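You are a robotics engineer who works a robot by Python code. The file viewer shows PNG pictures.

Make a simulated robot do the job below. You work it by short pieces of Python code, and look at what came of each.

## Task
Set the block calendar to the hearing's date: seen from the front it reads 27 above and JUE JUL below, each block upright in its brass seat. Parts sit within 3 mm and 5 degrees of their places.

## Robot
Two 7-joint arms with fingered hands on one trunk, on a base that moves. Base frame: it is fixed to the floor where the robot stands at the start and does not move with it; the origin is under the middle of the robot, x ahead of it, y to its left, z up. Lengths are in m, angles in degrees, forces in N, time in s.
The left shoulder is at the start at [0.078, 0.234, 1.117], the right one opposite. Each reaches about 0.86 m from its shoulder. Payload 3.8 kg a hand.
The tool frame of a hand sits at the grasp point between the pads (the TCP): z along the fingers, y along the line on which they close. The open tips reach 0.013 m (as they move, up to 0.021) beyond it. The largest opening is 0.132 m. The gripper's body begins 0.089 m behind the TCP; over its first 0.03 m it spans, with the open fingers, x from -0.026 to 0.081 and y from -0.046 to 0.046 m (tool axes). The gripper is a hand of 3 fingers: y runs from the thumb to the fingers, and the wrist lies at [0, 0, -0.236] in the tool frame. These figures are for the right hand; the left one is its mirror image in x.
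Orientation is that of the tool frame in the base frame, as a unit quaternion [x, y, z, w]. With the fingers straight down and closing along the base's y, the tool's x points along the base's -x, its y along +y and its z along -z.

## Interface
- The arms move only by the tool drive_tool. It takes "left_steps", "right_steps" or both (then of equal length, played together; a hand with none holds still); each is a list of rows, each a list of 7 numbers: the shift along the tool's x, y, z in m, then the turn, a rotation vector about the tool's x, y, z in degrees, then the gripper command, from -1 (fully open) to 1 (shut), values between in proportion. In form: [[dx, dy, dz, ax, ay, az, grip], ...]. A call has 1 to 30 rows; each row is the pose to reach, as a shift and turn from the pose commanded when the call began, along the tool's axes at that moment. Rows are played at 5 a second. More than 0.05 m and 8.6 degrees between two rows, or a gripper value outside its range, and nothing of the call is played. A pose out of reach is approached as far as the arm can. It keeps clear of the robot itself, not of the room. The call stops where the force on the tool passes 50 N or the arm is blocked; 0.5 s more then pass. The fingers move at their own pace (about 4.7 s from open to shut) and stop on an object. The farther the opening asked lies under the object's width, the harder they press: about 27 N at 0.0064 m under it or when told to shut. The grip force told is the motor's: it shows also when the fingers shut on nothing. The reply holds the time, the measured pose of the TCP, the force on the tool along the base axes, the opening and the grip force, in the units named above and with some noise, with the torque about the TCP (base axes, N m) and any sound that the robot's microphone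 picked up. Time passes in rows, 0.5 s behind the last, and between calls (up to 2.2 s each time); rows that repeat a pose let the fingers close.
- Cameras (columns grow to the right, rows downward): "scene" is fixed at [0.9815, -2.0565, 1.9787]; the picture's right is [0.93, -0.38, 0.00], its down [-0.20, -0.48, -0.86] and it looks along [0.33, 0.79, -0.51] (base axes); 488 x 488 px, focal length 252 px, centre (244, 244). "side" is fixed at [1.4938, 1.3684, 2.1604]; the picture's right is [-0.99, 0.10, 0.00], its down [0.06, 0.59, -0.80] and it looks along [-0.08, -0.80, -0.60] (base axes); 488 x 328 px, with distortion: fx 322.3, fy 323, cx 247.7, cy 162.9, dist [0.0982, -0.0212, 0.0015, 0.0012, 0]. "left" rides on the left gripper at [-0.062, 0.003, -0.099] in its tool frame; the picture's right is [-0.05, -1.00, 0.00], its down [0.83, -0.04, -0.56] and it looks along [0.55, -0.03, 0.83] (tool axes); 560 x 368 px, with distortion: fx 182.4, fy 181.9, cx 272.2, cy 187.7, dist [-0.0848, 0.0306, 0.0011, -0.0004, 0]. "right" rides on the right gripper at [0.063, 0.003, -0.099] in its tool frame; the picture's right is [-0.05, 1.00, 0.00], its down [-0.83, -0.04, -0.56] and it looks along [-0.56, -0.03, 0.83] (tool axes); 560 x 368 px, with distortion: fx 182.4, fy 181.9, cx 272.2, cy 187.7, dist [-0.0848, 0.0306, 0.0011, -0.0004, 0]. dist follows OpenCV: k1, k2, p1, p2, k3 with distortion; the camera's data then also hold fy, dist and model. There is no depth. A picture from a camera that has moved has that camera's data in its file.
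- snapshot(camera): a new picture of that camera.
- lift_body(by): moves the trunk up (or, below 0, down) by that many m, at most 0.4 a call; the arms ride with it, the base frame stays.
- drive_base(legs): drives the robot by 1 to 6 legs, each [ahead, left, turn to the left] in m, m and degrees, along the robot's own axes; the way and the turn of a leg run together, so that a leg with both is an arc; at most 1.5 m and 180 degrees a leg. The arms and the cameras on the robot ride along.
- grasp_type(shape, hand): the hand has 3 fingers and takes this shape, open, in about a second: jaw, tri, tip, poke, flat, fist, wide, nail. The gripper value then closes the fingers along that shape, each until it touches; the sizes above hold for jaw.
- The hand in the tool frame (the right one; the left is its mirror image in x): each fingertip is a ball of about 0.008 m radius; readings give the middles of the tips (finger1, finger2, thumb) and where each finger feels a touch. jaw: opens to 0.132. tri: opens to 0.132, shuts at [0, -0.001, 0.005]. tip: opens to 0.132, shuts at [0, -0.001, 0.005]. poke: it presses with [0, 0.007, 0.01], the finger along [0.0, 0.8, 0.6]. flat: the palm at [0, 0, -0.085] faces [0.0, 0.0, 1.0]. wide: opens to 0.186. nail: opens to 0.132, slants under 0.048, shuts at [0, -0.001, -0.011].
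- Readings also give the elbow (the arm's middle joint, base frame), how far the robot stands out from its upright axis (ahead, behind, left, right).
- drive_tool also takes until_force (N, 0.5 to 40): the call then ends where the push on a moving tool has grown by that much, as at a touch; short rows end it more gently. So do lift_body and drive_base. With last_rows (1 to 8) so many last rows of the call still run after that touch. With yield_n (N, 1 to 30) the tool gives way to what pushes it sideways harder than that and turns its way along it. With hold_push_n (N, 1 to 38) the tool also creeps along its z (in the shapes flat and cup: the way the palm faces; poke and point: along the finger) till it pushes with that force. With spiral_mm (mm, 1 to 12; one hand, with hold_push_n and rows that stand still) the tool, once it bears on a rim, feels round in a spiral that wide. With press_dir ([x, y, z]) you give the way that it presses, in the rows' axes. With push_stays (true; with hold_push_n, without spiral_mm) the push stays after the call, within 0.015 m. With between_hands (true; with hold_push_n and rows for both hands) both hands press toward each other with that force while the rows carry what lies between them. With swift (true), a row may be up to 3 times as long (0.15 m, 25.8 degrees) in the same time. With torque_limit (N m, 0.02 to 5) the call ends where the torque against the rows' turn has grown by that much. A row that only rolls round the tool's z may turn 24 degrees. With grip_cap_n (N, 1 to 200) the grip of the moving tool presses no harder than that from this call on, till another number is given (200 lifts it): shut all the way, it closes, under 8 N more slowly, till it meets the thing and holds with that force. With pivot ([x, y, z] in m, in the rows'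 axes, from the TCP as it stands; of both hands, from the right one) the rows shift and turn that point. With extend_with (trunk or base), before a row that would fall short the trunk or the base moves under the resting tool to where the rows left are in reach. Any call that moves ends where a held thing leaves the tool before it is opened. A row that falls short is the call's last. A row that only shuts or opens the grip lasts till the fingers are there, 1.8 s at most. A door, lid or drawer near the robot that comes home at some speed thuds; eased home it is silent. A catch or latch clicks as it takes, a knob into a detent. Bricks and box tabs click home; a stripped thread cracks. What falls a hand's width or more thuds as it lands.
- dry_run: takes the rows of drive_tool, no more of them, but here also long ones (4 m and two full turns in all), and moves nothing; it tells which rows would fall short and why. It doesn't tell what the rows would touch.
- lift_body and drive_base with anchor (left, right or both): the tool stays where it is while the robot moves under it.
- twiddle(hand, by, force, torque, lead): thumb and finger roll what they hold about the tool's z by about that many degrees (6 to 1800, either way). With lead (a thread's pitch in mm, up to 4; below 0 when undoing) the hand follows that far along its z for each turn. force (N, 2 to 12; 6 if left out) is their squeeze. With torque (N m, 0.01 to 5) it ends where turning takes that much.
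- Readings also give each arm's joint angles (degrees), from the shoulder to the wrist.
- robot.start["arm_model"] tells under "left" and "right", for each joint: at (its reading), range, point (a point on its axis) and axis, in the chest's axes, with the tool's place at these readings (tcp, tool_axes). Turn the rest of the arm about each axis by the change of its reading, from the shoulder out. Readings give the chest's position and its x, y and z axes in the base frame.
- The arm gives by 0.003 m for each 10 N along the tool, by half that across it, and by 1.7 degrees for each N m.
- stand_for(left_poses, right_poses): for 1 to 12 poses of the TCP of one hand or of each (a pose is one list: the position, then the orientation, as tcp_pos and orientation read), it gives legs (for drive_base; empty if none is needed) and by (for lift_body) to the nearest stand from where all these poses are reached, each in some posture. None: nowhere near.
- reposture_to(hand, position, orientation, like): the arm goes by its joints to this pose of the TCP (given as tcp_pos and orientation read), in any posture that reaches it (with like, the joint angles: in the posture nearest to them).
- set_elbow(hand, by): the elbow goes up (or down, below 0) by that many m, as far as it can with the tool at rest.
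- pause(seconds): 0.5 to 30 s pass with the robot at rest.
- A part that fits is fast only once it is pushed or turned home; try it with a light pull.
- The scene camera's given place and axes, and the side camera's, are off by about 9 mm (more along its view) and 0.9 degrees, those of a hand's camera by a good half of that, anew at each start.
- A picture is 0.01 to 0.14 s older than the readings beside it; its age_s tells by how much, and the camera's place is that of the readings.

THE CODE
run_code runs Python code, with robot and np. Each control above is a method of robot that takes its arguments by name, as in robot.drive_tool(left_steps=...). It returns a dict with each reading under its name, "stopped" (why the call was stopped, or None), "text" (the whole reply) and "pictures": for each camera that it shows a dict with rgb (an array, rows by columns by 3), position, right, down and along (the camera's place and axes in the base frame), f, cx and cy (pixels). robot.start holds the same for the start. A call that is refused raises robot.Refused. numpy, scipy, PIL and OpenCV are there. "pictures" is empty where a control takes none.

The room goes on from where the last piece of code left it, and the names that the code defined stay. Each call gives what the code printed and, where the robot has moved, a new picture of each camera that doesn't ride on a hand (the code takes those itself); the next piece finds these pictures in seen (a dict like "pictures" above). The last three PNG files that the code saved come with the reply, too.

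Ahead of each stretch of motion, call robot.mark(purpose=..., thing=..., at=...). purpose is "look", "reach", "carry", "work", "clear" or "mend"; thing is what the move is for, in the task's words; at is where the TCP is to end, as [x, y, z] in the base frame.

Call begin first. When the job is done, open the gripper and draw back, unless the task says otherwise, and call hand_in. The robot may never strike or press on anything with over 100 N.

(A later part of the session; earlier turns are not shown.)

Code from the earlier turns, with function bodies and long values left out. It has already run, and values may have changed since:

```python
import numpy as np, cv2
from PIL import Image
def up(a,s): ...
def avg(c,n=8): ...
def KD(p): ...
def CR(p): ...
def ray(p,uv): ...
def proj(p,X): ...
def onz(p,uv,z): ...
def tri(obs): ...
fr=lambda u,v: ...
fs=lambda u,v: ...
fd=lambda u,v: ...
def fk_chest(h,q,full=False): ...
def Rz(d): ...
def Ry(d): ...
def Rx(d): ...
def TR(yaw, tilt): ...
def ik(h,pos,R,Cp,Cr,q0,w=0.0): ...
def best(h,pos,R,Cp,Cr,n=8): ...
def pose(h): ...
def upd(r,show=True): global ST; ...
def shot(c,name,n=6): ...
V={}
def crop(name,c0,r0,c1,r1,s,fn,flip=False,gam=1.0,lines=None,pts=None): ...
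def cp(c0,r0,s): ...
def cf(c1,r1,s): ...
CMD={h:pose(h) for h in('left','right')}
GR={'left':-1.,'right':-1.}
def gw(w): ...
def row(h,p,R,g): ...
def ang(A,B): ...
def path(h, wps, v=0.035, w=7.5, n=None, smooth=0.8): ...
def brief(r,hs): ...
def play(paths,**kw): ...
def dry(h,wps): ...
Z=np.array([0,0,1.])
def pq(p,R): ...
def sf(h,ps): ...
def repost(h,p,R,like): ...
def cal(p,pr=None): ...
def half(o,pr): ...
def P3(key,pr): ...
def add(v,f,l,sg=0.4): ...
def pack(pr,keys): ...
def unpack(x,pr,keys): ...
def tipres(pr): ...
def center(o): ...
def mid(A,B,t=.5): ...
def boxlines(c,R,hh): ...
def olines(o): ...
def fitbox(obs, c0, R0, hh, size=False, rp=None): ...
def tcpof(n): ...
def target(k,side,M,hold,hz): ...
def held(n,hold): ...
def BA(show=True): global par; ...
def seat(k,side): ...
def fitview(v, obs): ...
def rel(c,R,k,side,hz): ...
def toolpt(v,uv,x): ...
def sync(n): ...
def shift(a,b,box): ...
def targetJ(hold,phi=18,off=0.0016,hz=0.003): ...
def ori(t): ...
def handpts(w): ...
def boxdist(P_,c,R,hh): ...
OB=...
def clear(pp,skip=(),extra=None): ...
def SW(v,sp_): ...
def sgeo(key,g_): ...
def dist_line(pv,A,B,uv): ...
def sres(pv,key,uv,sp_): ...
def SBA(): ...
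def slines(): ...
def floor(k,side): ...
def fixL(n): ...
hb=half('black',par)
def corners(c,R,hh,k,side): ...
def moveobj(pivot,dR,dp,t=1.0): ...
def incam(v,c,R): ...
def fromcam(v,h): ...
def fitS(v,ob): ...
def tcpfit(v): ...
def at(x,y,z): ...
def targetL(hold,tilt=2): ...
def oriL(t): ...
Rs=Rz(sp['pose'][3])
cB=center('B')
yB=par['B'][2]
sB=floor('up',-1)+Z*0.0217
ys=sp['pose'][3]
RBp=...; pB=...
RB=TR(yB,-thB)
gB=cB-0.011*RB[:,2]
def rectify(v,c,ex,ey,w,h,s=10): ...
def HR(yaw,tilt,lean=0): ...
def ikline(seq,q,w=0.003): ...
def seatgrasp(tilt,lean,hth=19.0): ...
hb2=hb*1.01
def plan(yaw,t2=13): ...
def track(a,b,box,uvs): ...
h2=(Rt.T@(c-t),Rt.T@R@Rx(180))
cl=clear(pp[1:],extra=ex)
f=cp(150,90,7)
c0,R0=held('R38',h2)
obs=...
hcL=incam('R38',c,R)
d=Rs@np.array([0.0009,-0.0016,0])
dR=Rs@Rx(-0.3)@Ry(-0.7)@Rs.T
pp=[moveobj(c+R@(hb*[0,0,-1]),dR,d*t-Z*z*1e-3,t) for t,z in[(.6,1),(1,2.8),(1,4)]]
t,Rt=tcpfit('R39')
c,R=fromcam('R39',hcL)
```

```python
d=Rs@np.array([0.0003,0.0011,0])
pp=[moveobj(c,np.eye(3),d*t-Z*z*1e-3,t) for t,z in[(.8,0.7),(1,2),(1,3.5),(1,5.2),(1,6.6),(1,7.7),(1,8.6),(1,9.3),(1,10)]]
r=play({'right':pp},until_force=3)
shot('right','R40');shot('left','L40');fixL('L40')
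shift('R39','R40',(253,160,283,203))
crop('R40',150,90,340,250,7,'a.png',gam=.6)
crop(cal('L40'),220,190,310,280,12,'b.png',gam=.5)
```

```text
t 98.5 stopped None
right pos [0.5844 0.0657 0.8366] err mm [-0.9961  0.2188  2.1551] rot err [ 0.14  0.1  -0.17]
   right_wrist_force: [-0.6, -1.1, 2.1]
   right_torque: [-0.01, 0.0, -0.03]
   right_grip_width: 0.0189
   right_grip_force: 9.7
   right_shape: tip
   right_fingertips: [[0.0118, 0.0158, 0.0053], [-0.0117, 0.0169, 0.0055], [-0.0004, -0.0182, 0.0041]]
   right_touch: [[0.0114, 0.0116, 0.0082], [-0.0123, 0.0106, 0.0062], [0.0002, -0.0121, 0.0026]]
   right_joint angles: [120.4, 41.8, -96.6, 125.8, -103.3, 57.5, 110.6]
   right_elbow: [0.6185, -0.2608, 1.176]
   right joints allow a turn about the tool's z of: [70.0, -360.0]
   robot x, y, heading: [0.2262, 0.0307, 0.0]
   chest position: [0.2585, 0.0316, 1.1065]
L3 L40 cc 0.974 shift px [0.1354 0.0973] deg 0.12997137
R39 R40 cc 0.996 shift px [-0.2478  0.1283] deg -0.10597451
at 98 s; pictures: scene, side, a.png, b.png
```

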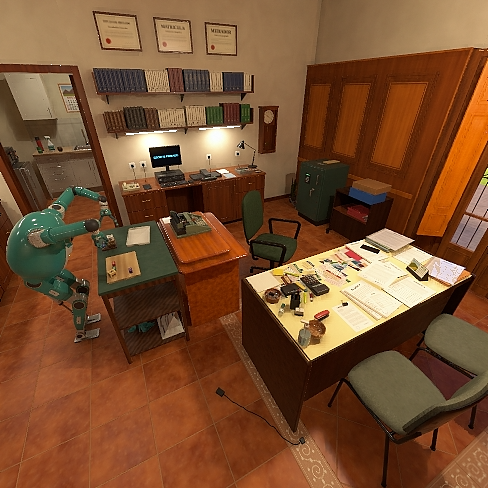

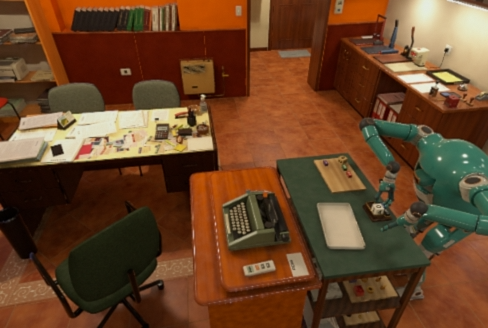

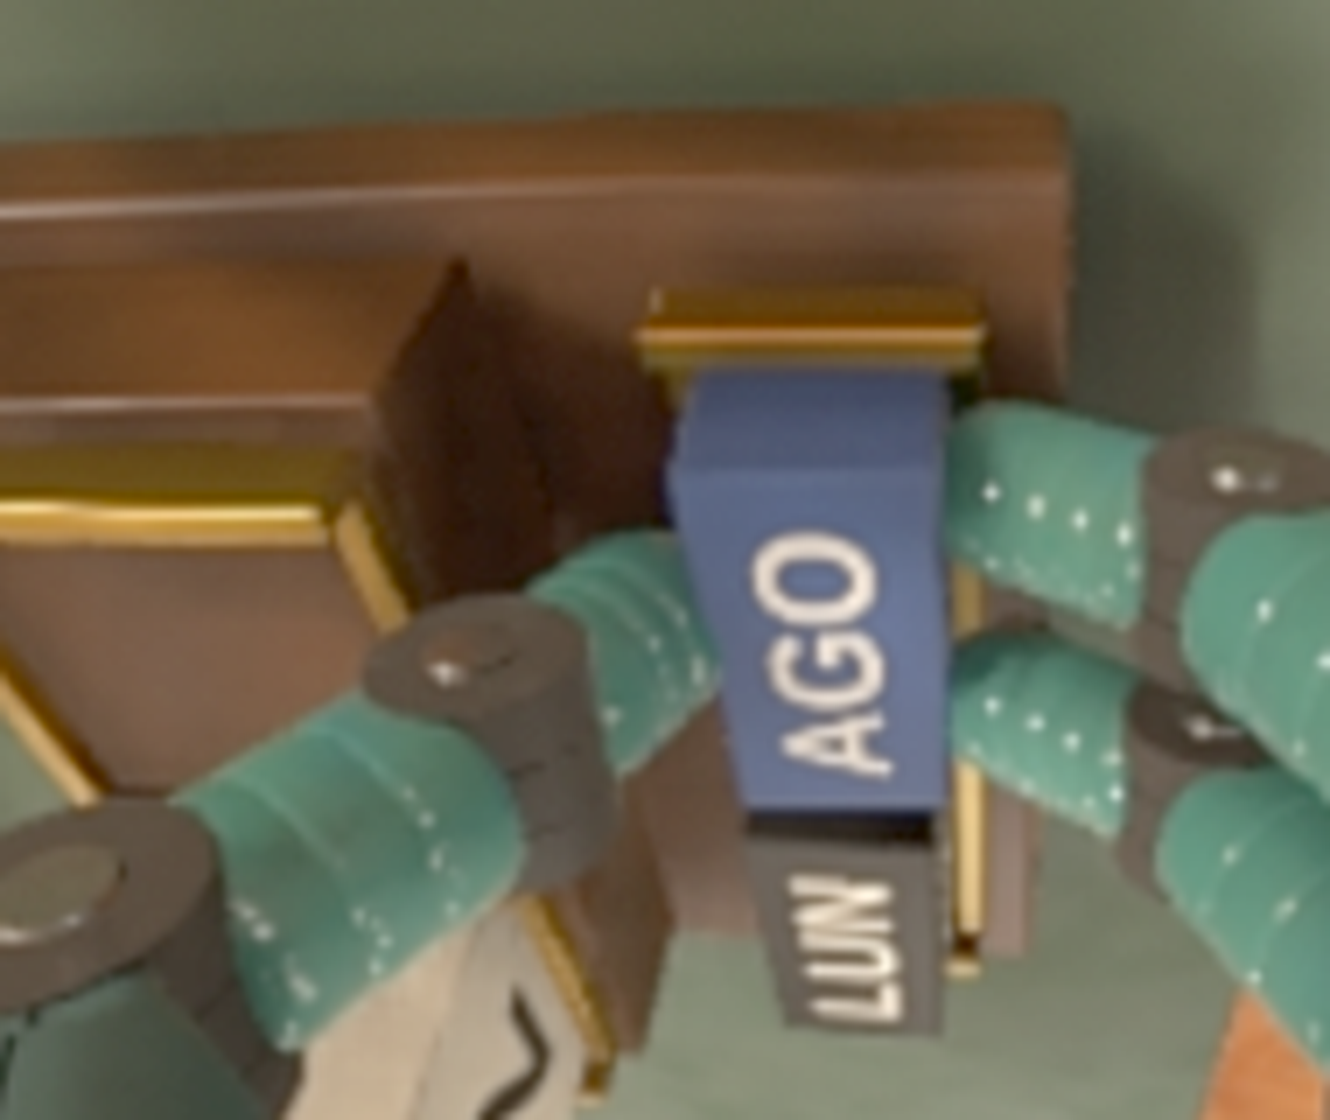

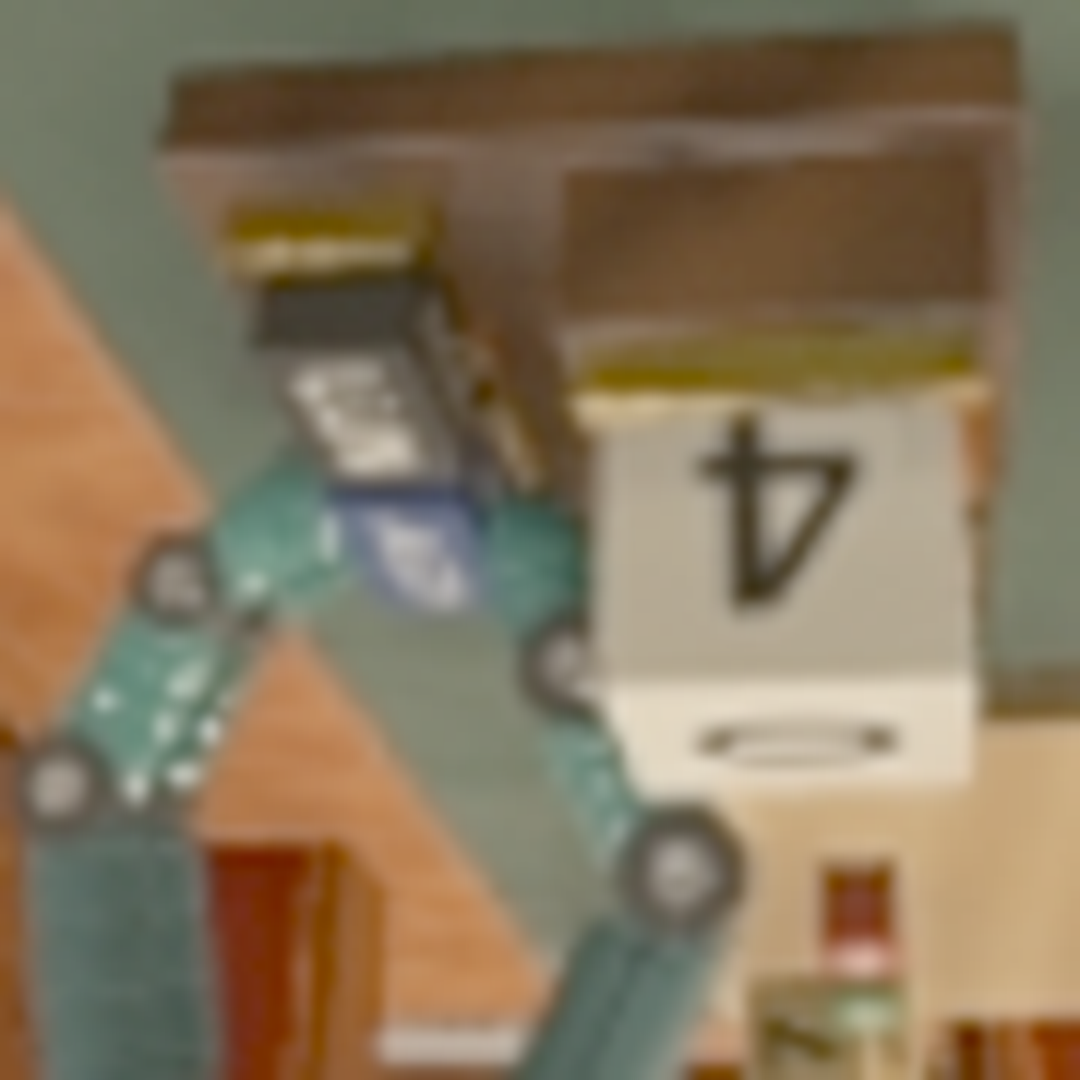

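```python
p0,R0=CMD['right']
robot.mark(purpose='clear',thing='blue month block (JUL)',at=[float(x) for x in p0+np.array([-0.002,0,0.03])])
r=play({'right':[(p0+0.0007*Z,R0,gw(.018)),(p0+0.0007*Z,R0,gw(.0255))]})
shot('right','R41');shot('left','L41');fixL('L41')
crop('R41',150,90,340,250,7,'a.png',gam=.6)
crop(cal('L41'),220,190,310,280,12,'b.png',gam=.5)
# refit cube B from the close views
f6=cp(200,50,6); f7=cp(200,100,6); ha=np.ones(3)*0.0217
ob=[('R34',k,f6(*u)) for k,u in[((1,-1,-1),(95,128)),((-1,-1,-1),(264,13)),((-1,1,-1),(708,78)),((-1,1,1),(686,562)),((-1,-1,1),(308,627)),((1,-1,1),(137,557))]]+[('R37',k,f7(*u)) for k,u in[((1,1,1),(425,762)),((1,1,-1),(452,925))]]
cB,RBo=fitbox(ob,cB,Rz(yB),ha,rp=np.array([.2,.2,5])); yB=np.degrees(np.arctan2(RBo[1,0],RBo[0,0])); cB[2]=0.8368; RBo=Rz(yB); print(cB,yB)
OB['B']=(cB,RBo,ha); OB['JUL']=(floor('lo',-1)+Z*0.0106,Rs,hb)
sync('R41'); p0,R0=CMD['right']
RB=TR(yB,-52); gB=cB-0.012*RB[:,2]
lift=[(p0+0.003*Z,R0,gw(.027)),(p0+np.array([-0.0005,-0.001,0.010]),R0,gw(.031))]
sv=(CMD['right'],GR['right']); CMD['right']=lift[-1][:2]; GR['right']=lift[-1][2]
pp=lift+path('right',[(p0+np.array([-0.002,-0.008,0.03]),R0,gw(.04)),(np.array([0.64,-0.15,0.90]),mid(R0,RB,.35),gw(.07)),(gB-0.035*RB[:,2]+np.array([0,0.012,0.04]),RB,gw(.07)),(gB-0.02*RB[:,2]+0.012*Z,RB,gw(.07))],smooth=.45)
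CMD['right'],GR['right']=sv
cl=clear(pp,extra=[[0.081,y_,-0.089,0.002] for y_ in(-.046,0,.046)]);print(len(pp),{k:(float(v[0]),v[1]) for k,v in cl.items()})
print(robot.dry_run(right_steps=[row('right',*x) for x in pp])['text'])
RBp=TR(90+ys,38); pB=sB-0.012*RBp[:,2]
r=dry('right',[x[:2] for x in pp[1::2]]+[(gB,RB),(gB+0.05*Z,RB),(np.array([0.70,-0.15,0.91]),mid(RB,RBp,.55)),(pB+0.04*Z,RBp),(pB,RBp)])
print({k:(float(v[0]),v[1]) for k,v in clear([(pB,RBp,gw(w)) for w in(.04,.055)],skip=['B']).items()})
```

```text
t 99.6 stopped None
right pos [0.5864 0.0668 0.8366] err mm [1.0039 1.3188 1.4551] rot err [ 0.14  0.1  -0.17]
   right_wrist_force: [0.1, -0.4, -0.2]
   right_torque: [-0.01, -0.02, 0.0]
   right_grip_width: 0.0248
   right_grip_force: 0.1
   right_shape: tip
   right_fingertips: [[0.0118, 0.02, 0.0047], [-0.0124, 0.02, 0.0055], [0.0006, -0.0212, 0.0039]]
   right_joint angles: [120.3, 41.8, -96.6, 125.7, -103.4, 57.5, 110.6]
   right_elbow: [0.6192, -0.2618, 1.1774]
   right joints allow a turn about the tool's z of: [70.0, -360.0]
   robot x, y, heading: [0.2262, 0.0307, 0.0]
   chest position: [0.2586, 0.0316, 1.1064]
L3 L41 cc 0.958 shift px [0.3554 0.0886] deg 0.1655531
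Traceback (most recent call last):
  File "code80", line 11, in <module>
    cB,RBo=fitbox(ob,cB,Rz(yB),ha,rp=np.array([.2,.2,5])); yB=np.degrees(np.arctan2(RBo[1,0],RBo[0,0])); cB[2]=0.8368; RBo=Rz(yB); print(cB,yB)
           ~~~~~~^^^^^^^^^^^^^^^^^^^^^^^^^^^^^^^^^^^^^^^^
  File "code19", line 15, in fitbox
    r=least_squares(f,np.zeros(6)); print('shift mm',r.x[:3],'turn',r.x[3:],'res',r.fun.round(2))
  File "code19", line 13, in f
    if rp: res.append(x[3:6]/rp*0.4)
       ^^
ValueError: The truth value of an array with more than one element is ambiguous. Use a.any() or a.all()
at 100 s; pictures: scene, side, a.png, b.png
```

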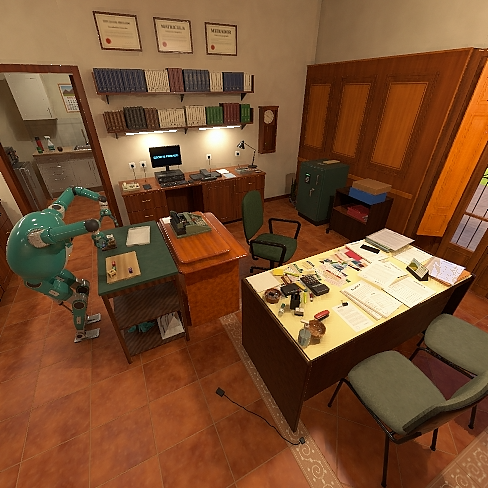

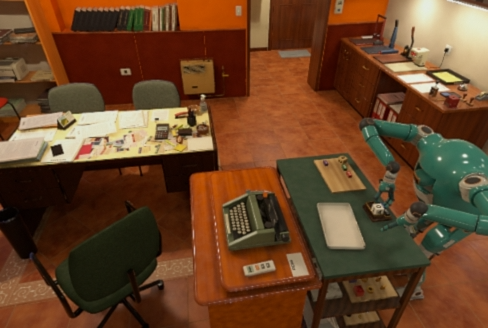

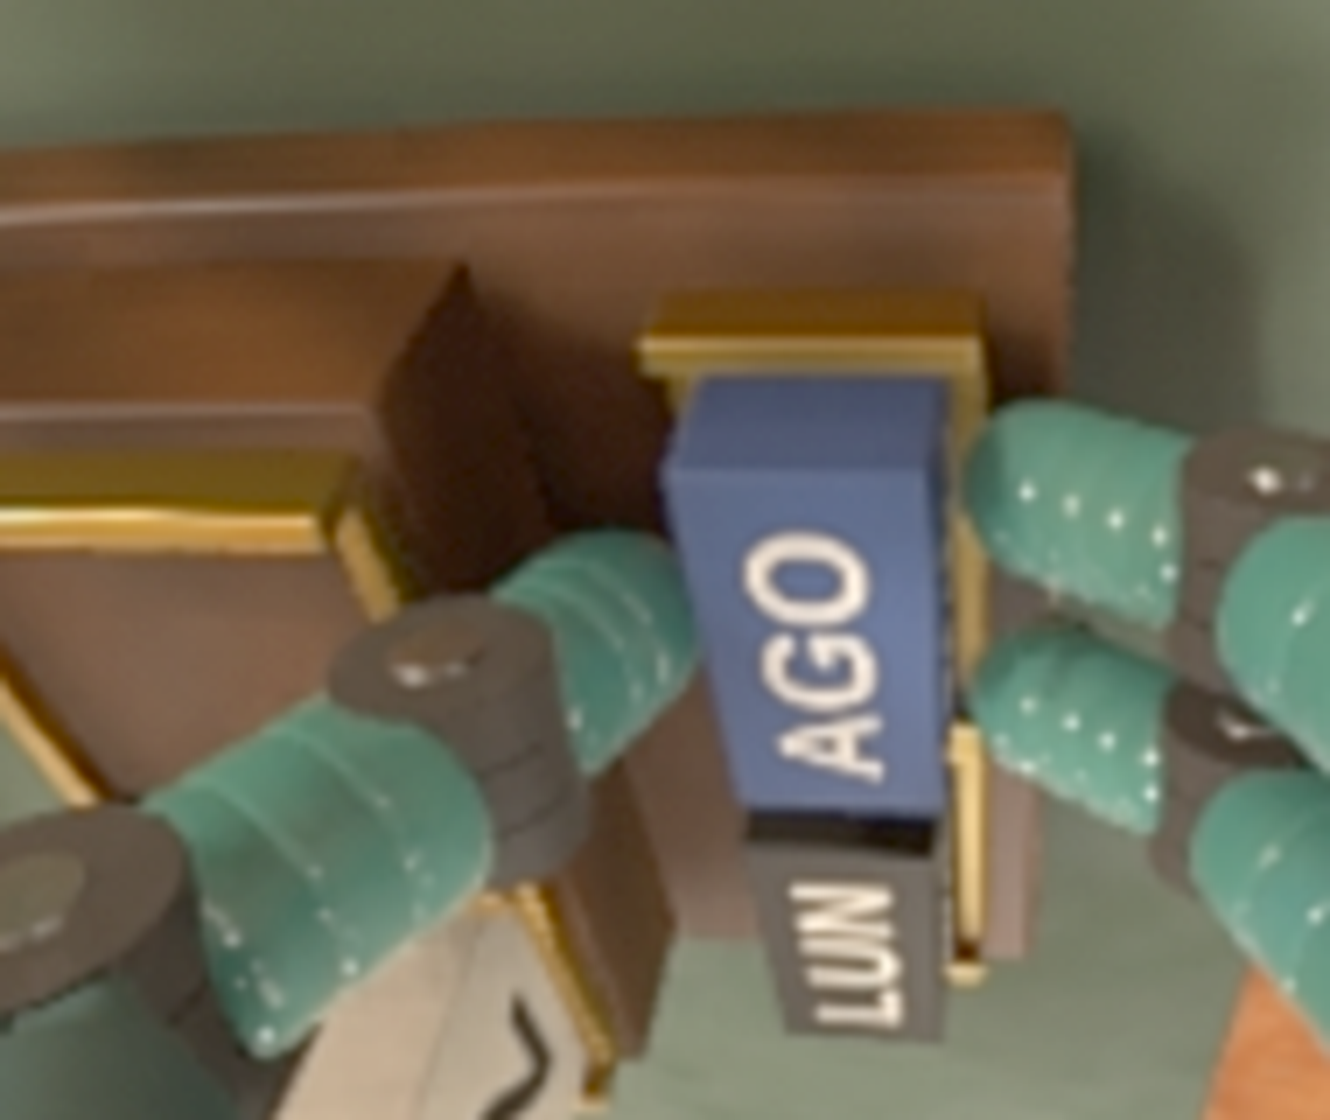

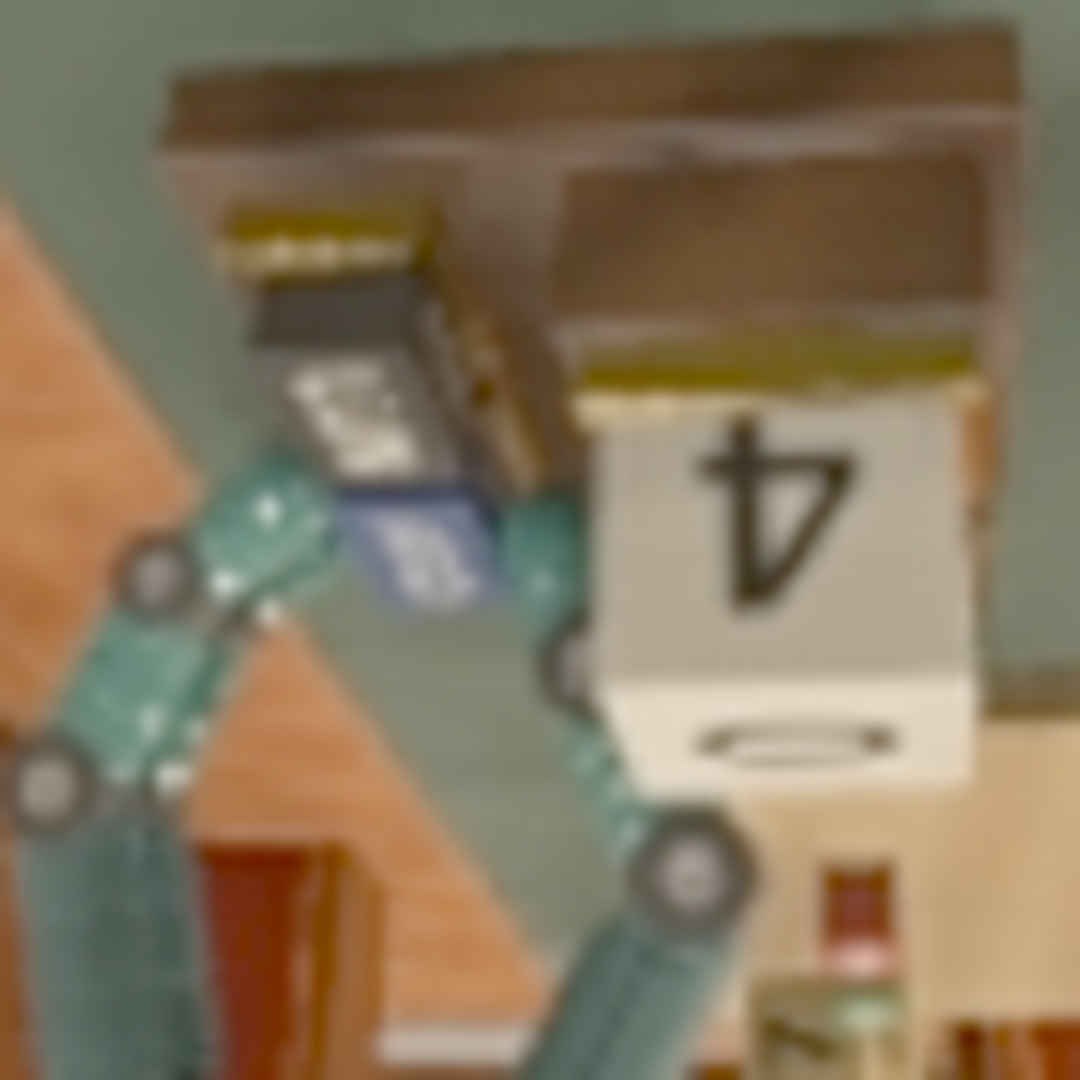

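```python
cB,RBo=fitbox(ob,cB,Rz(yB),ha,rp=[.2,.2,5]); yB=np.degrees(np.arctan2(RBo[1,0],RBo[0,0])); cB[2]=0.8368; RBo=Rz(yB); print(cB,yB)
OB['B']=(cB,RBo,ha); OB['JUL']=(floor('lo',-1)+Z*0.0106,Rs,hb)
sync('R41'); p0,R0=CMD['right']
RB=TR(yB,-52); gB=cB-0.012*RB[:,2]
pp=[(p0+0.003*Z,R0,gw(.026))]+path('right',[(p0+np.array([-0.001,-0.003,0.03]),R0,gw(.035)),(np.array([0.64,-0.15,0.90]),mid(R0,RB,.35),gw(.07)),(gB-0.03*RB[:,2]+np.array([0,0.004,0.04]),RB,gw(.07)),(gB,RB,gw(.066))],smooth=.35,v=0.03)
cl=clear(pp,extra=[[0.081,y_,-0.089,0.002] for y_ in(-.046,0,.046)]);print(len(pp),{k:(float(v[0]),v[1]) for k,v in cl.items()})
print(np.array([x[0]-p0 for x in pp[:5]]));print(np.array([x[0]-gB for x in pp[-5:]]))
print(robot.dry_run(right_steps=[row('right',*x) for x in pp])['text'])
RBp=TR(90+ys,38); pB=sB-0.012*RBp[:,2]
r=dry('right',[x[:2] for x in pp[1::2]]+[(gB,RB),(gB+0.05*Z,RB),(np.array([0.70,-0.15,0.91]),mid(RB,RBp,.55)),(pB+0.04*Z,RBp),(pB,RBp)])
print({k:(float(v[0]),v[1]) for k,v in clear([(pB,RBp,gw(w)) for w in(.04,.055)],skip=['B']).items()})
```

```text
shift mm [ 0.9193 -0.0736 -0.2878] turn [-0.2735  0.2335  1.7518] res [-0.94  0.78  0.49  0.54 -0.44  0.69 -0.45 -0.67  0.04 -1.86  0.43 -0.38  0.4  -0.79  0.72 -0.83 -0.55  0.47  0.14]
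[ 0.6649 -0.3806  0.8368] 28.55910673421956
22 {'A': (27.3, 0), 'step': (-0.5, 0), 'low': (0.5, 0), 'board': (7.1, 21), 'purple': (89.5, 21), 'red': (57.6, 12), 'green': (15.2, 21), 'B': (10.1, 20), 'JUE': (12.8, 0), 'uprim': (0.7, 0), 'table': (16.7, 0), 'JUL': (1.1, 0)}
[[ 0.      0.      0.003 ]
 [-0.0002 -0.0008  0.0073]
 [ 0.0001 -0.0062  0.026 ]
 [ 0.006  -0.0303  0.0343]
 [ 0.0132 -0.0584  0.0388]]
[[-0.0203  0.0183  0.0582]
 [-0.0186 -0.004   0.0525]
 [-0.0098 -0.0034  0.0275]
 [-0.0024 -0.0009  0.0069]
 [-0.      0.     -0.    ]]
every row is in reach
right fingertips at the last pose, as now bent (base frame): [[0.645, -0.369, 0.832], [0.658, -0.362, 0.851], [0.67, -0.402, 0.842]]
every row is in reach
right fingertips at the last pose, as now bent (base frame): [[0.627, 0.066, 0.878], [0.626, 0.085, 0.863], [0.667, 0.079, 0.871]]
{'A': (7.9, 0), 'step': (10.8, 0), 'low': (33.0, 1), 'board': (170.6, 1), 'purple': (435.0, 1), 'red': (277.0, 0), 'green': (351.2, 0), 'JUE': (22.8, 1), 'uprim': (7.5, 0), 'table': (50.3, 0), 'JUL': (18.0, 1)}
at 100 s; pictures: scene, side
```

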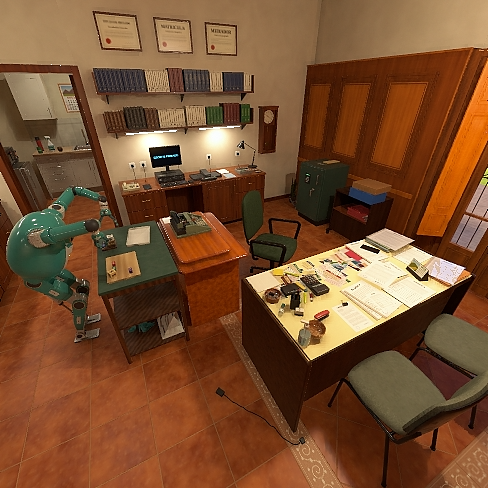

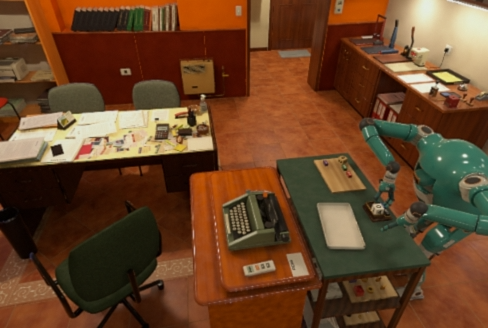

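```python
pp=[(p0+0.003*Z,R0,gw(.0255))]+path('right',[(p0+np.array([-0.001,-0.003,0.03]),R0,gw(.033)),(np.array([0.64,-0.15,0.90]),mid(R0,RB,.35),gw(.08)),(gB-0.035*RB[:,2]+np.array([0,0,0.04]),RB,gw(.08)),(gB,RB,gw(.066))],smooth=.35,v=0.03)
robot.mark(purpose='reach',thing='wooden number block (7)',at=[float(x) for x in gB])
r=play({'right':pp})
shot('right','R42');shot('left','L42');fixL('L42')
crop(cal('R42'),190,100,360,240,7,'r.png',lines=boxlines(cB,RBo,ha),gam=.8)
crop(cal('R42'),190,100,360,240,7,'a.png',gam=.8)
crop(cal('L42'),220,190,310,280,12,'b.png',gam=.5)
```

```text
t 104.5 stopped None
right pos [ 0.6579 -0.3851  0.8446] err mm [1.2568 0.0034 0.4121] rot err [-0.05  0.07  0.04]
   right_wrist_force: [0.3, 0.4, -0.7]
   right_torque: [-0.01, -0.02, -0.06]
   right_grip_width: 0.0618
   right_grip_force: 0.0
   right_shape: tip
   right_fingertips: [[0.0121, 0.0392, 0.0046], [-0.0116, 0.0391, 0.0047], [-0.0008, -0.0392, 0.0043]]
   right_joint angles: [130.0, 129.4, -143.4, 121.3, -43.2, 10.8, 26.4]
   right_elbow: [0.2486, -0.5177, 1.1535]
   right joints allow a turn about the tool's z of: [240.0, -210.0]
   robot x, y, heading: [0.2262, 0.0307, 0.0]
   chest position: [0.2587, 0.0317, 1.106]
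L3 L42 cc 0.954 shift px [0.434  0.0589] deg 0.19319925
at 104 s; pictures: scene, side, r.png, a.png, b.png
```

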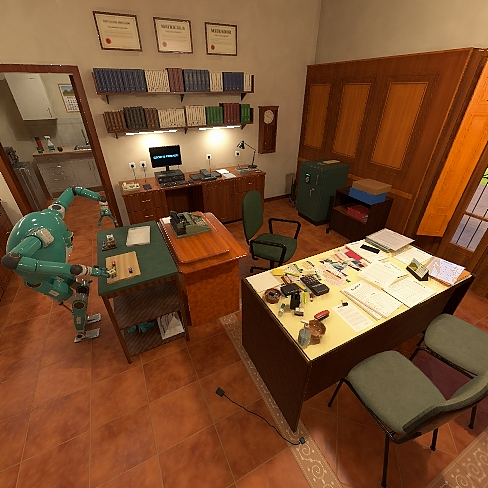

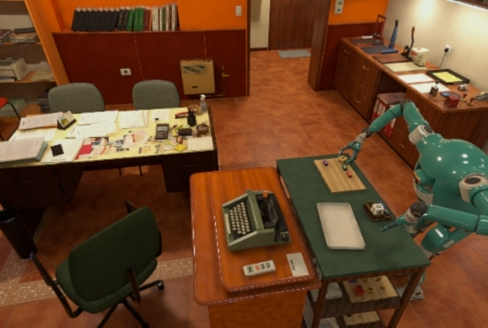

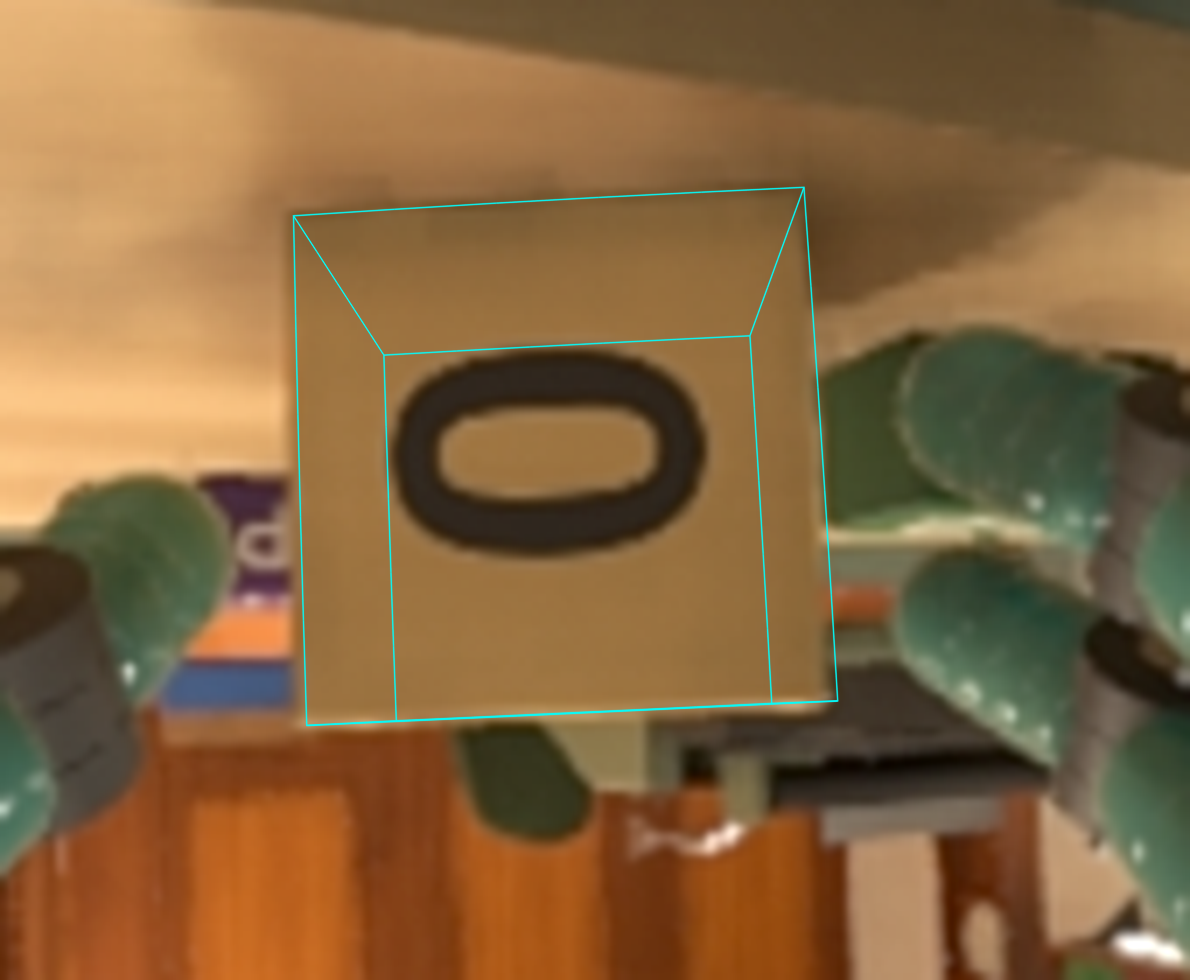

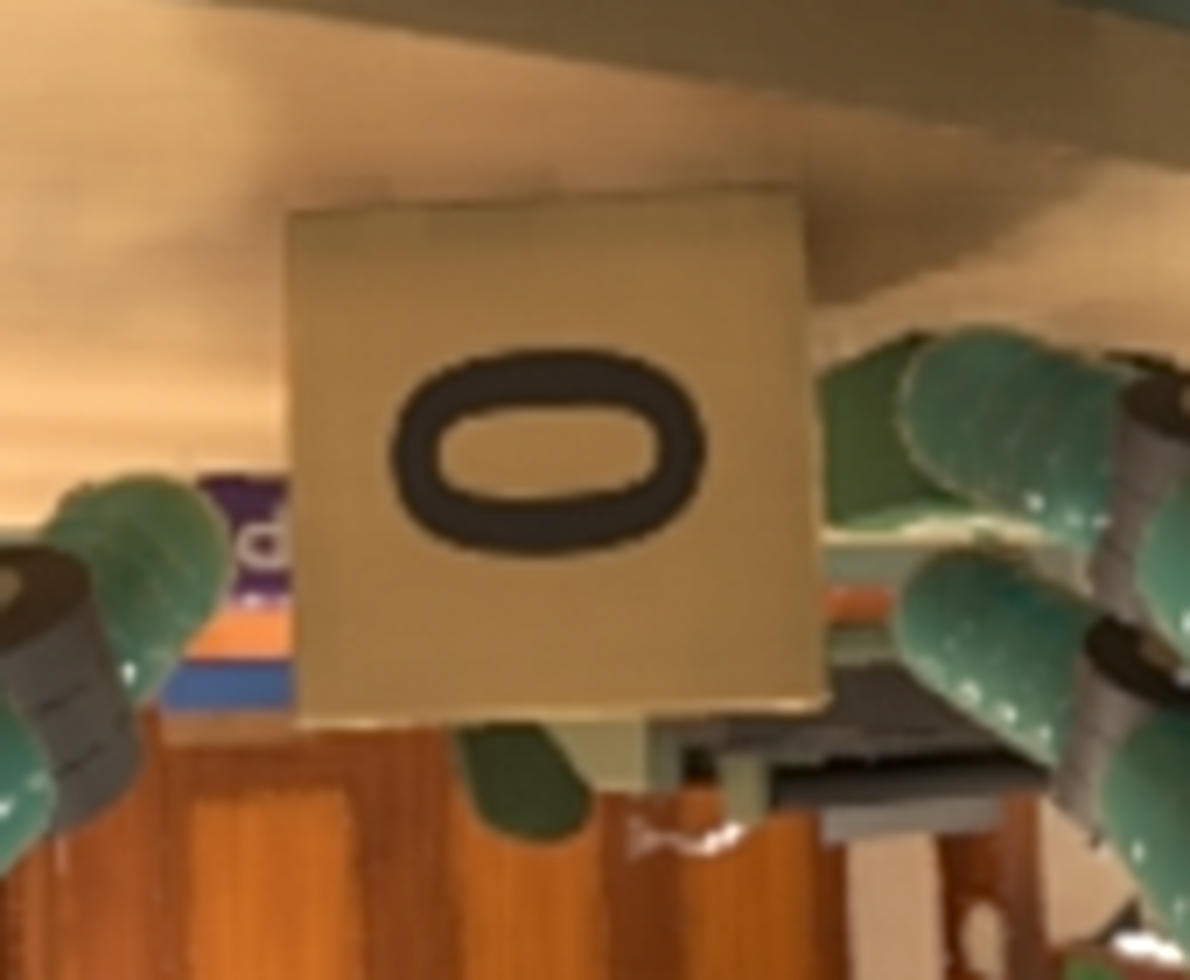

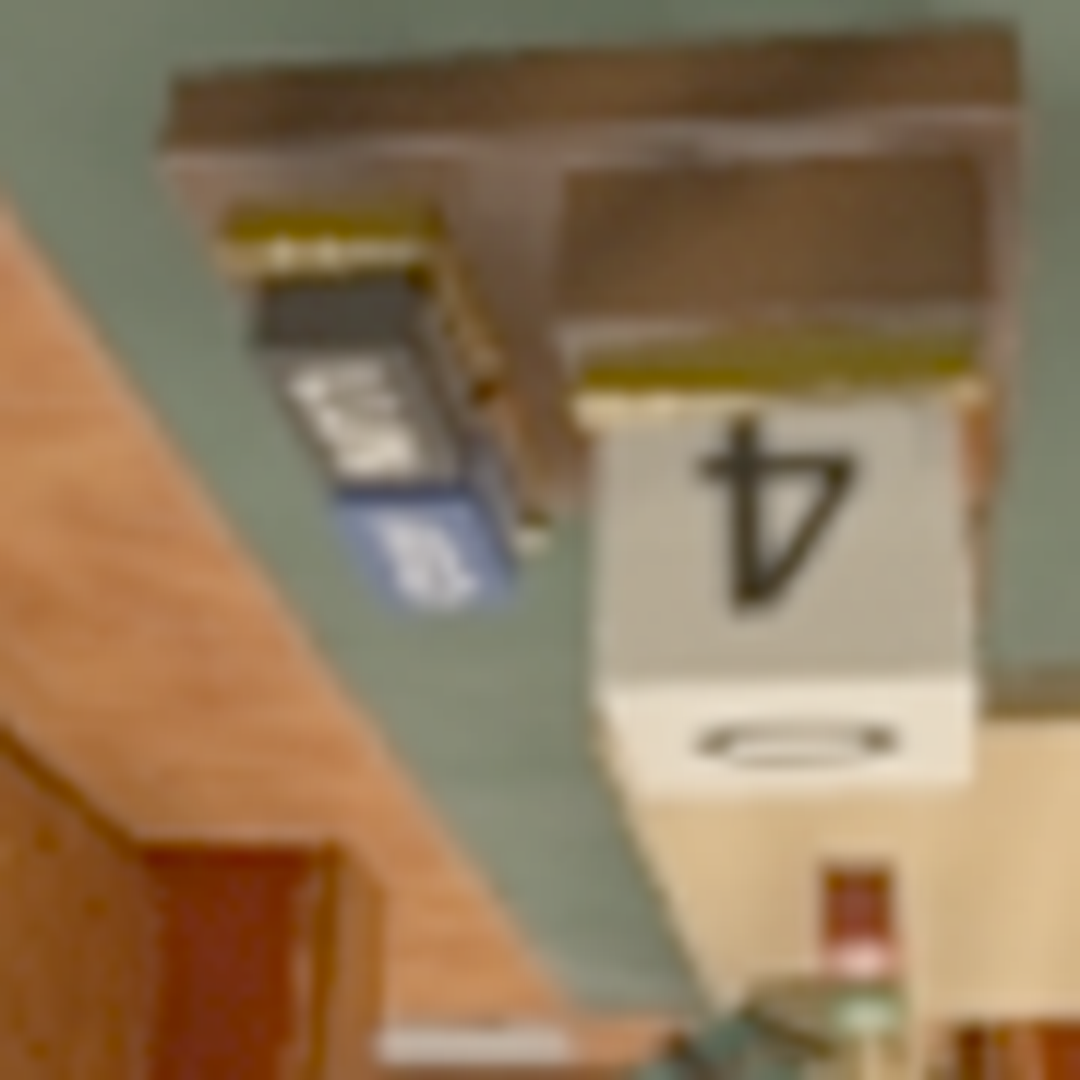

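```python
robot.mark(purpose='reach',thing='wooden day cube (7)',at=[float(x) for x in gB])
r=play({'right':[(gB,RB,gw(.034))]*2},grip_cap_n=14)
print(r['text'])
shot('right','R43')
crop(cal('R43'),190,100,330,230,7,'a.png',lines=boxlines(cB,RBo,np.ones(3)*ha))
crop(cal('R43'),190,100,330,230,7,'b.png')
print(gB,cB,RBo)
```

```text
t 105.6 stopped None
right pos [ 0.6577 -0.3856  0.8444] err mm [ 1.0568 -0.4966  0.2121] rot err [-0.05  0.07  0.04]
   right_wrist_force: [0.1, 0.6, -0.2]
   right_mean force: [0.12, 0.1, 0.17]
   right_torque: [-0.02, 0.02, -0.02]
   right_grip_width: 0.0411
   right_grip_force: 14.2
   right_shape: tip
   right_fingertips: [[0.0117, 0.0282, 0.0048], [-0.0129, 0.0276, 0.0053], [0.0, -0.0279, 0.0034]]
   right_touch: [[0.0124, 0.0224, 0.0052], [-0.012, 0.0229, 0.005], [0.0, -0.0216, 0.0029]]
   right_joint angles: [130.0, 129.5, -143.4, 121.2, -43.2, 11.0, 26.4]
   right_elbow: [0.2486, -0.5177, 1.1535]
   right joints allow a turn about the tool's z of: [240.0, -210.0]
   robot x, y, heading: [0.2262, 0.0307, 0.0]
   chest position: [0.2588, 0.0316, 1.106]
clock: 105.6
left_tcp_pos: [0.6304, 0.3101, 0.9006]
left_orientation: [-0.664, 0.727, -0.117, -0.127]
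left_wrist_force: [0.5, -0.4, 0.3]
left_mean force: [-0.14, -0.06, 0.02]
left_torque: [0.01, 0.0, -0.04]
left_grip_width: 0.1319
left_grip_force: 0.0
left_shape: jaw
left_fingertips: [[-0.0123, 0.0737, 0.0049], [0.0113, 0.0734, 0.005], [0.0002, -0.0745, 0.0042]]
left_joint angles: [91.0, 100.5, -71.0, 121.3, -64.7, 66.8, 32.7]
left_elbow: [0.4036, 0.568, 1.1787]
right_tcp_pos: [0.6577, -0.3856, 0.8444]
right_orientation: [-0.222, 0.871, 0.108, 0.424]
right_wrist_force: [0.1, 0.6, -0.2]
right_mean force: [0.12, 0.1, 0.17]
right_torque: [-0.02, 0.02, -0.02]
right_grip_width: 0.0411
right_grip_force: 14.2
right_shape: tip
right_fingertips: [[0.0117, 0.0282, 0.0048], [-0.0129, 0.0276, 0.0053], [0.0, -0.0279, 0.0034]]
right_touch: [[0.0124, 0.0224, 0.0052], [-0.012, 0.0229, 0.005], [0.0, -0.0216, 0.0029]]
right_joint angles: [130.0, 129.5, -143.4, 121.2, -43.2, 11.0, 26.4]
right_elbow: [0.2486, -0.5177, 1.1535]
right joints allow a turn about the tool's z of: [240.0, -210.0]
trunk travel left (down, up): [-0.405, 0.077]
robot x, y, heading: [0.2262, 0.0307, 0.0]
stands out: [0.49, 0.28, 0.612, 0.613]
chest position: [0.2588, 0.0316, 1.106]
chest axes: [[0.919, 0.0023, -0.3942], [-0.0025, 1.0, 0.0], [0.3942, 0.001, 0.919]]
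[ 0.6566 -0.3851  0.8442] [ 0.6649 -0.3806  0.8368] [[ 0.8783 -0.4781  0.    ]
 [ 0.4781  0.8783  0.    ]
 [ 0.      0.      1.    ]]
at 106 s; pictures: scene, side, a.png, b.png
```

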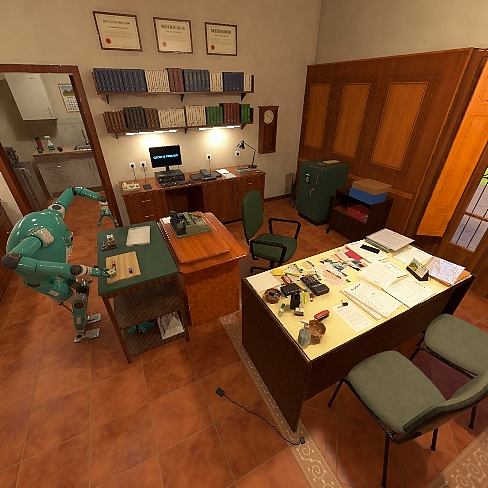

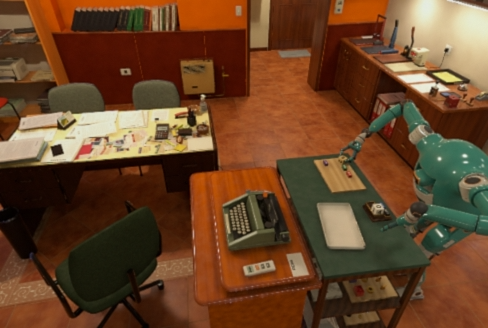

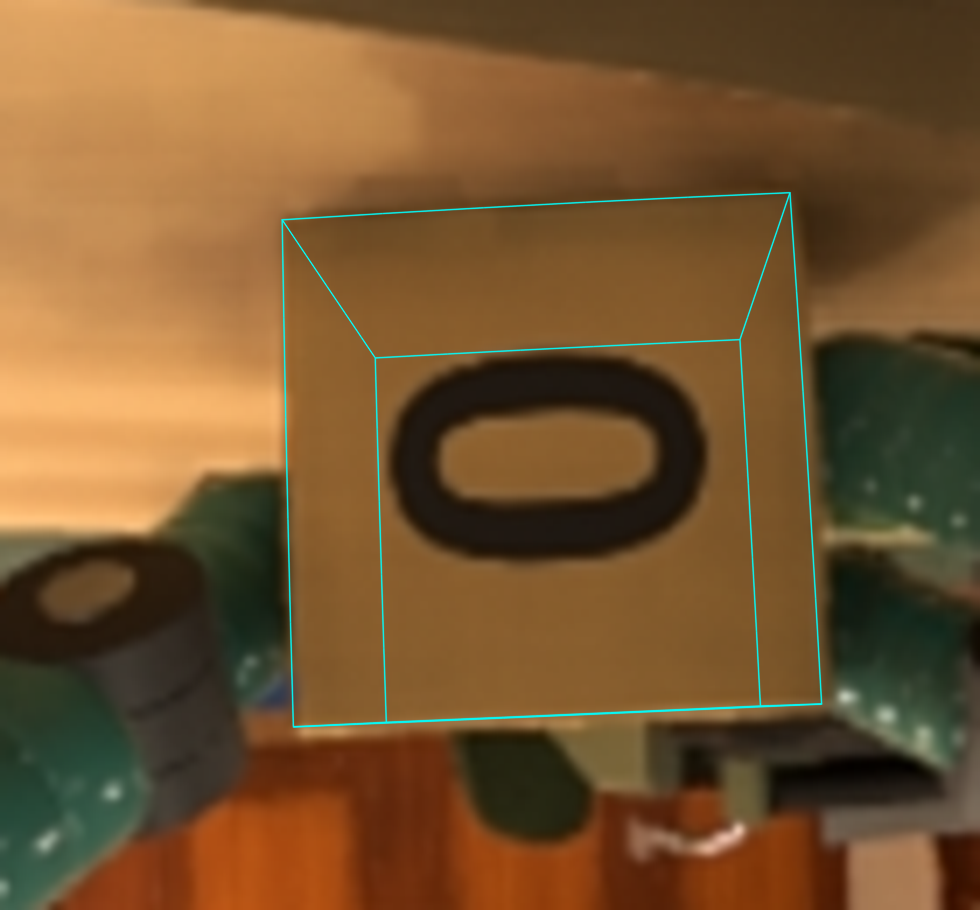

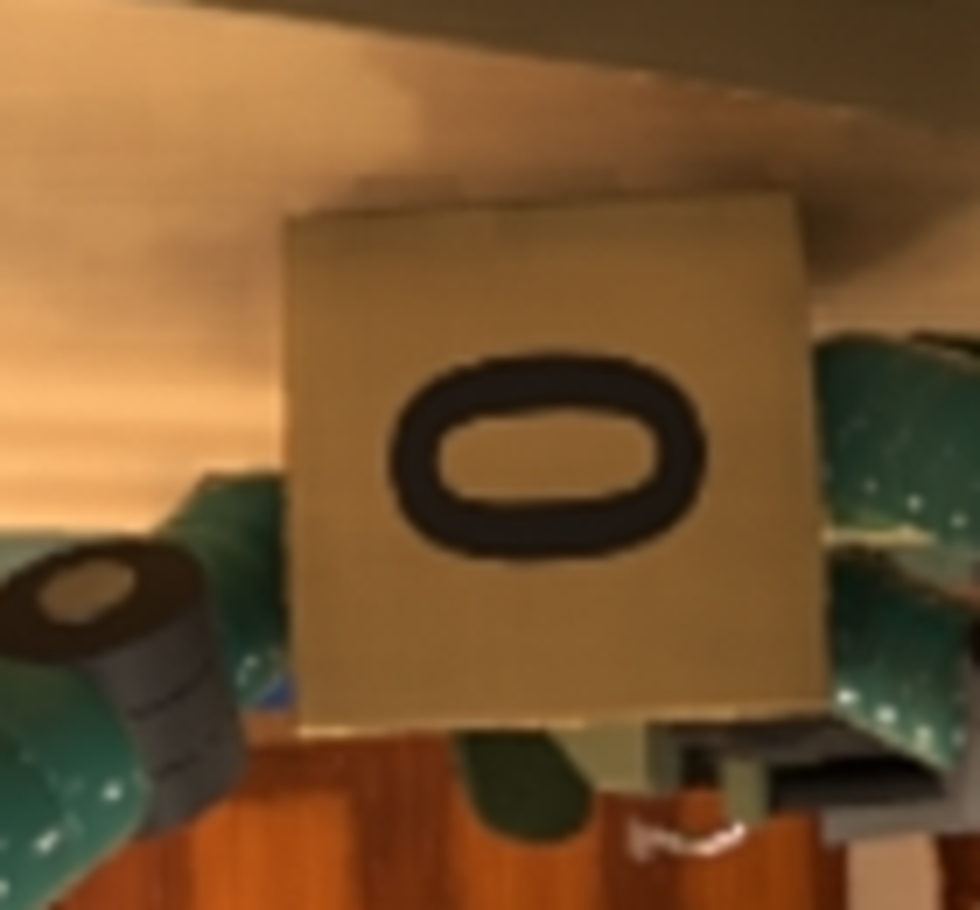

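```python
cands=[]
fc=cB+RBo[:,1]*ha
for n,p in V.items():
    if p.get('cam') in('right','left'):
        d=p['position']-fc; cs=d@RBo[:,1]/np.linalg.norm(d)
        uv=proj(cal(n),fc)[0]
        if cs>0.15 and 0<uv[0]<560 and 0<uv[1]<368 and (-d)@p['along']>0: cands.append((n,round(cs,2),round(np.linalg.norm(d),3)))
print(cands)
MB=np.array([[0,0,-1],[-1,0,0],[0,1,0.]]).T
q=cp(190,100,7)
hB=np.ones(3)*ha
cB2,RB2=fitbox([('R43',(-1,-1,-1),q(287,218)),('R43',(-1,1,-1),q(797,190)),('R43',(-1,1,1),q(832,708)),('R43',(-1,-1,1),q(297,735))],cB,RBo,hB,rp=1.0)
t,Rt=tcpof('R43'); holdB=(Rt.T@(cB2-t),Rt.T@RB2); print(holdB, Rt.T@(cB-t))
sB=floor('up',-1)+ha*Z
RBp=Rs@MB@holdB[1].T; pB=sB-RBp@holdB[0]; print(pB,ang(RBp,TR(90+4.07,38)))
dry('right',[(gB+.05*Z,RB),([0.70,-0.15,0.91],mid(RB,RBp,.55)),(pB+.04*Z,RBp),(pB,RBp)])
```

```text
[('R0', np.float64(0.59), np.float64(0.564)), ('L1', np.float64(0.62), np.float64(0.542)), ('R1', np.float64(0.57), np.float64(0.442)), ('L2', np.float64(0.62), np.float64(0.542)), ('L3', np.float64(0.88), np.float64(0.776)), ('L6', np.float64(0.88), np.float64(0.776)), ('L7', np.float64(0.88), np.float64(0.776)), ('L8', np.float64(0.88), np.float64(0.776)), ('L14', np.float64(0.88), np.float64(0.776)), ('L15', np.float64(0.88), np.float64(0.776)), ('L16', np.float64(0.88), np.float64(0.776)), ('L17', np.float64(0.88), np.float64(0.776)), ('L18', np.float64(0.88), np.float64(0.776)), ('L19', np.float64(0.88), np.float64(0.776)), ('L20', np.float64(0.88), np.float64(0.776)), ('L21', np.float64(0.88), np.float64(0.776)), ('L22', np.float64(0.88), np.float64(0.776)), ('L23', np.float64(0.88), np.float64(0.776)), ('L25', np.float64(0.88), np.float64(0.776)), ('L26', np.float64(0.88), np.float64(0.776)), ('L27', np.float64(0.88), np.float64(0.776)), ('L28',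 np.float64(0.88), np.float64(0.776)), ('L29', np.float64(0.88), np.float64(0.776)), ('L30', np.float64(0.88), np.float64(0.776)), ('L31', np.float64(0.88), np.float64(0.776)), ('R35', np.float64(0.32), np.float64(0.151)), ('R36', np.float64(0.34), np.float64(0.152)), ('R37', np.float64(0.34), np.float64(0.15)), ('L38', np.float64(0.88), np.float64(0.776)), ('L39', np.float64(0.88), np.float64(0.776)), ('L40', np.float64(0.88), np.float64(0.776)), ('L41', np.float64(0.88), np.float64(0.776)), ('L42', np.float64(0.88), np.float64(0.776))]
shift mm [-1.4011 -0.1057  0.4543] turn [-0.1103 -0.1164 -0.0202] res [-0.34  0.19  0.22  0.1   0.07  0.03  0.05 -0.31 -0.04 -0.05 -0.01]
(array([0.0008, 0.0003, 0.0109]), array([[-0.6182,  0.0005, -0.786 ],
       [-0.0019,  1.    ,  0.0022],
       [ 0.786 ,  0.0029, -0.6182]])) [ 0.0003 -0.0003  0.0122]
[0.6465 0.0796 0.8722] 0.24899725754867416
every row is in reach
right fingertips at the last pose, as now bent (base frame): [[0.619, 0.065, 0.876], [0.618, 0.084, 0.862], [0.675, 0.08, 0.87]]
at 106 s; pictures: scene, side
```

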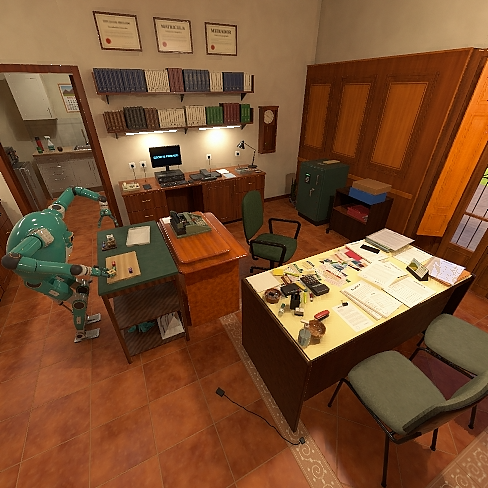

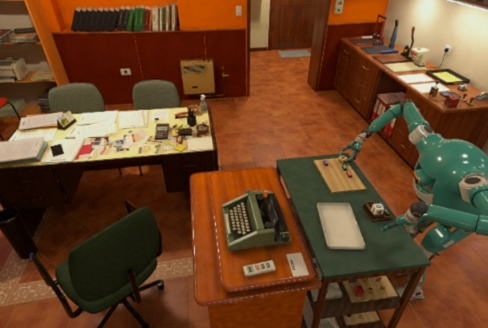

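```python
ims=[rectify(n,fc,-RBo[:,2],-RBo[:,0],70,70,5) for n in('R1','R35','R36','R37')]
Image.fromarray(np.hstack(ims)).save('a.png')
print(OB.keys())
```

```text
dict_keys(['A', 'step', 'low', 'board', 'purple', 'red', 'green', 'B', 'JUE', 'uprim', 'table', 'JUL'])
at 106 s; pictures: a.png
```

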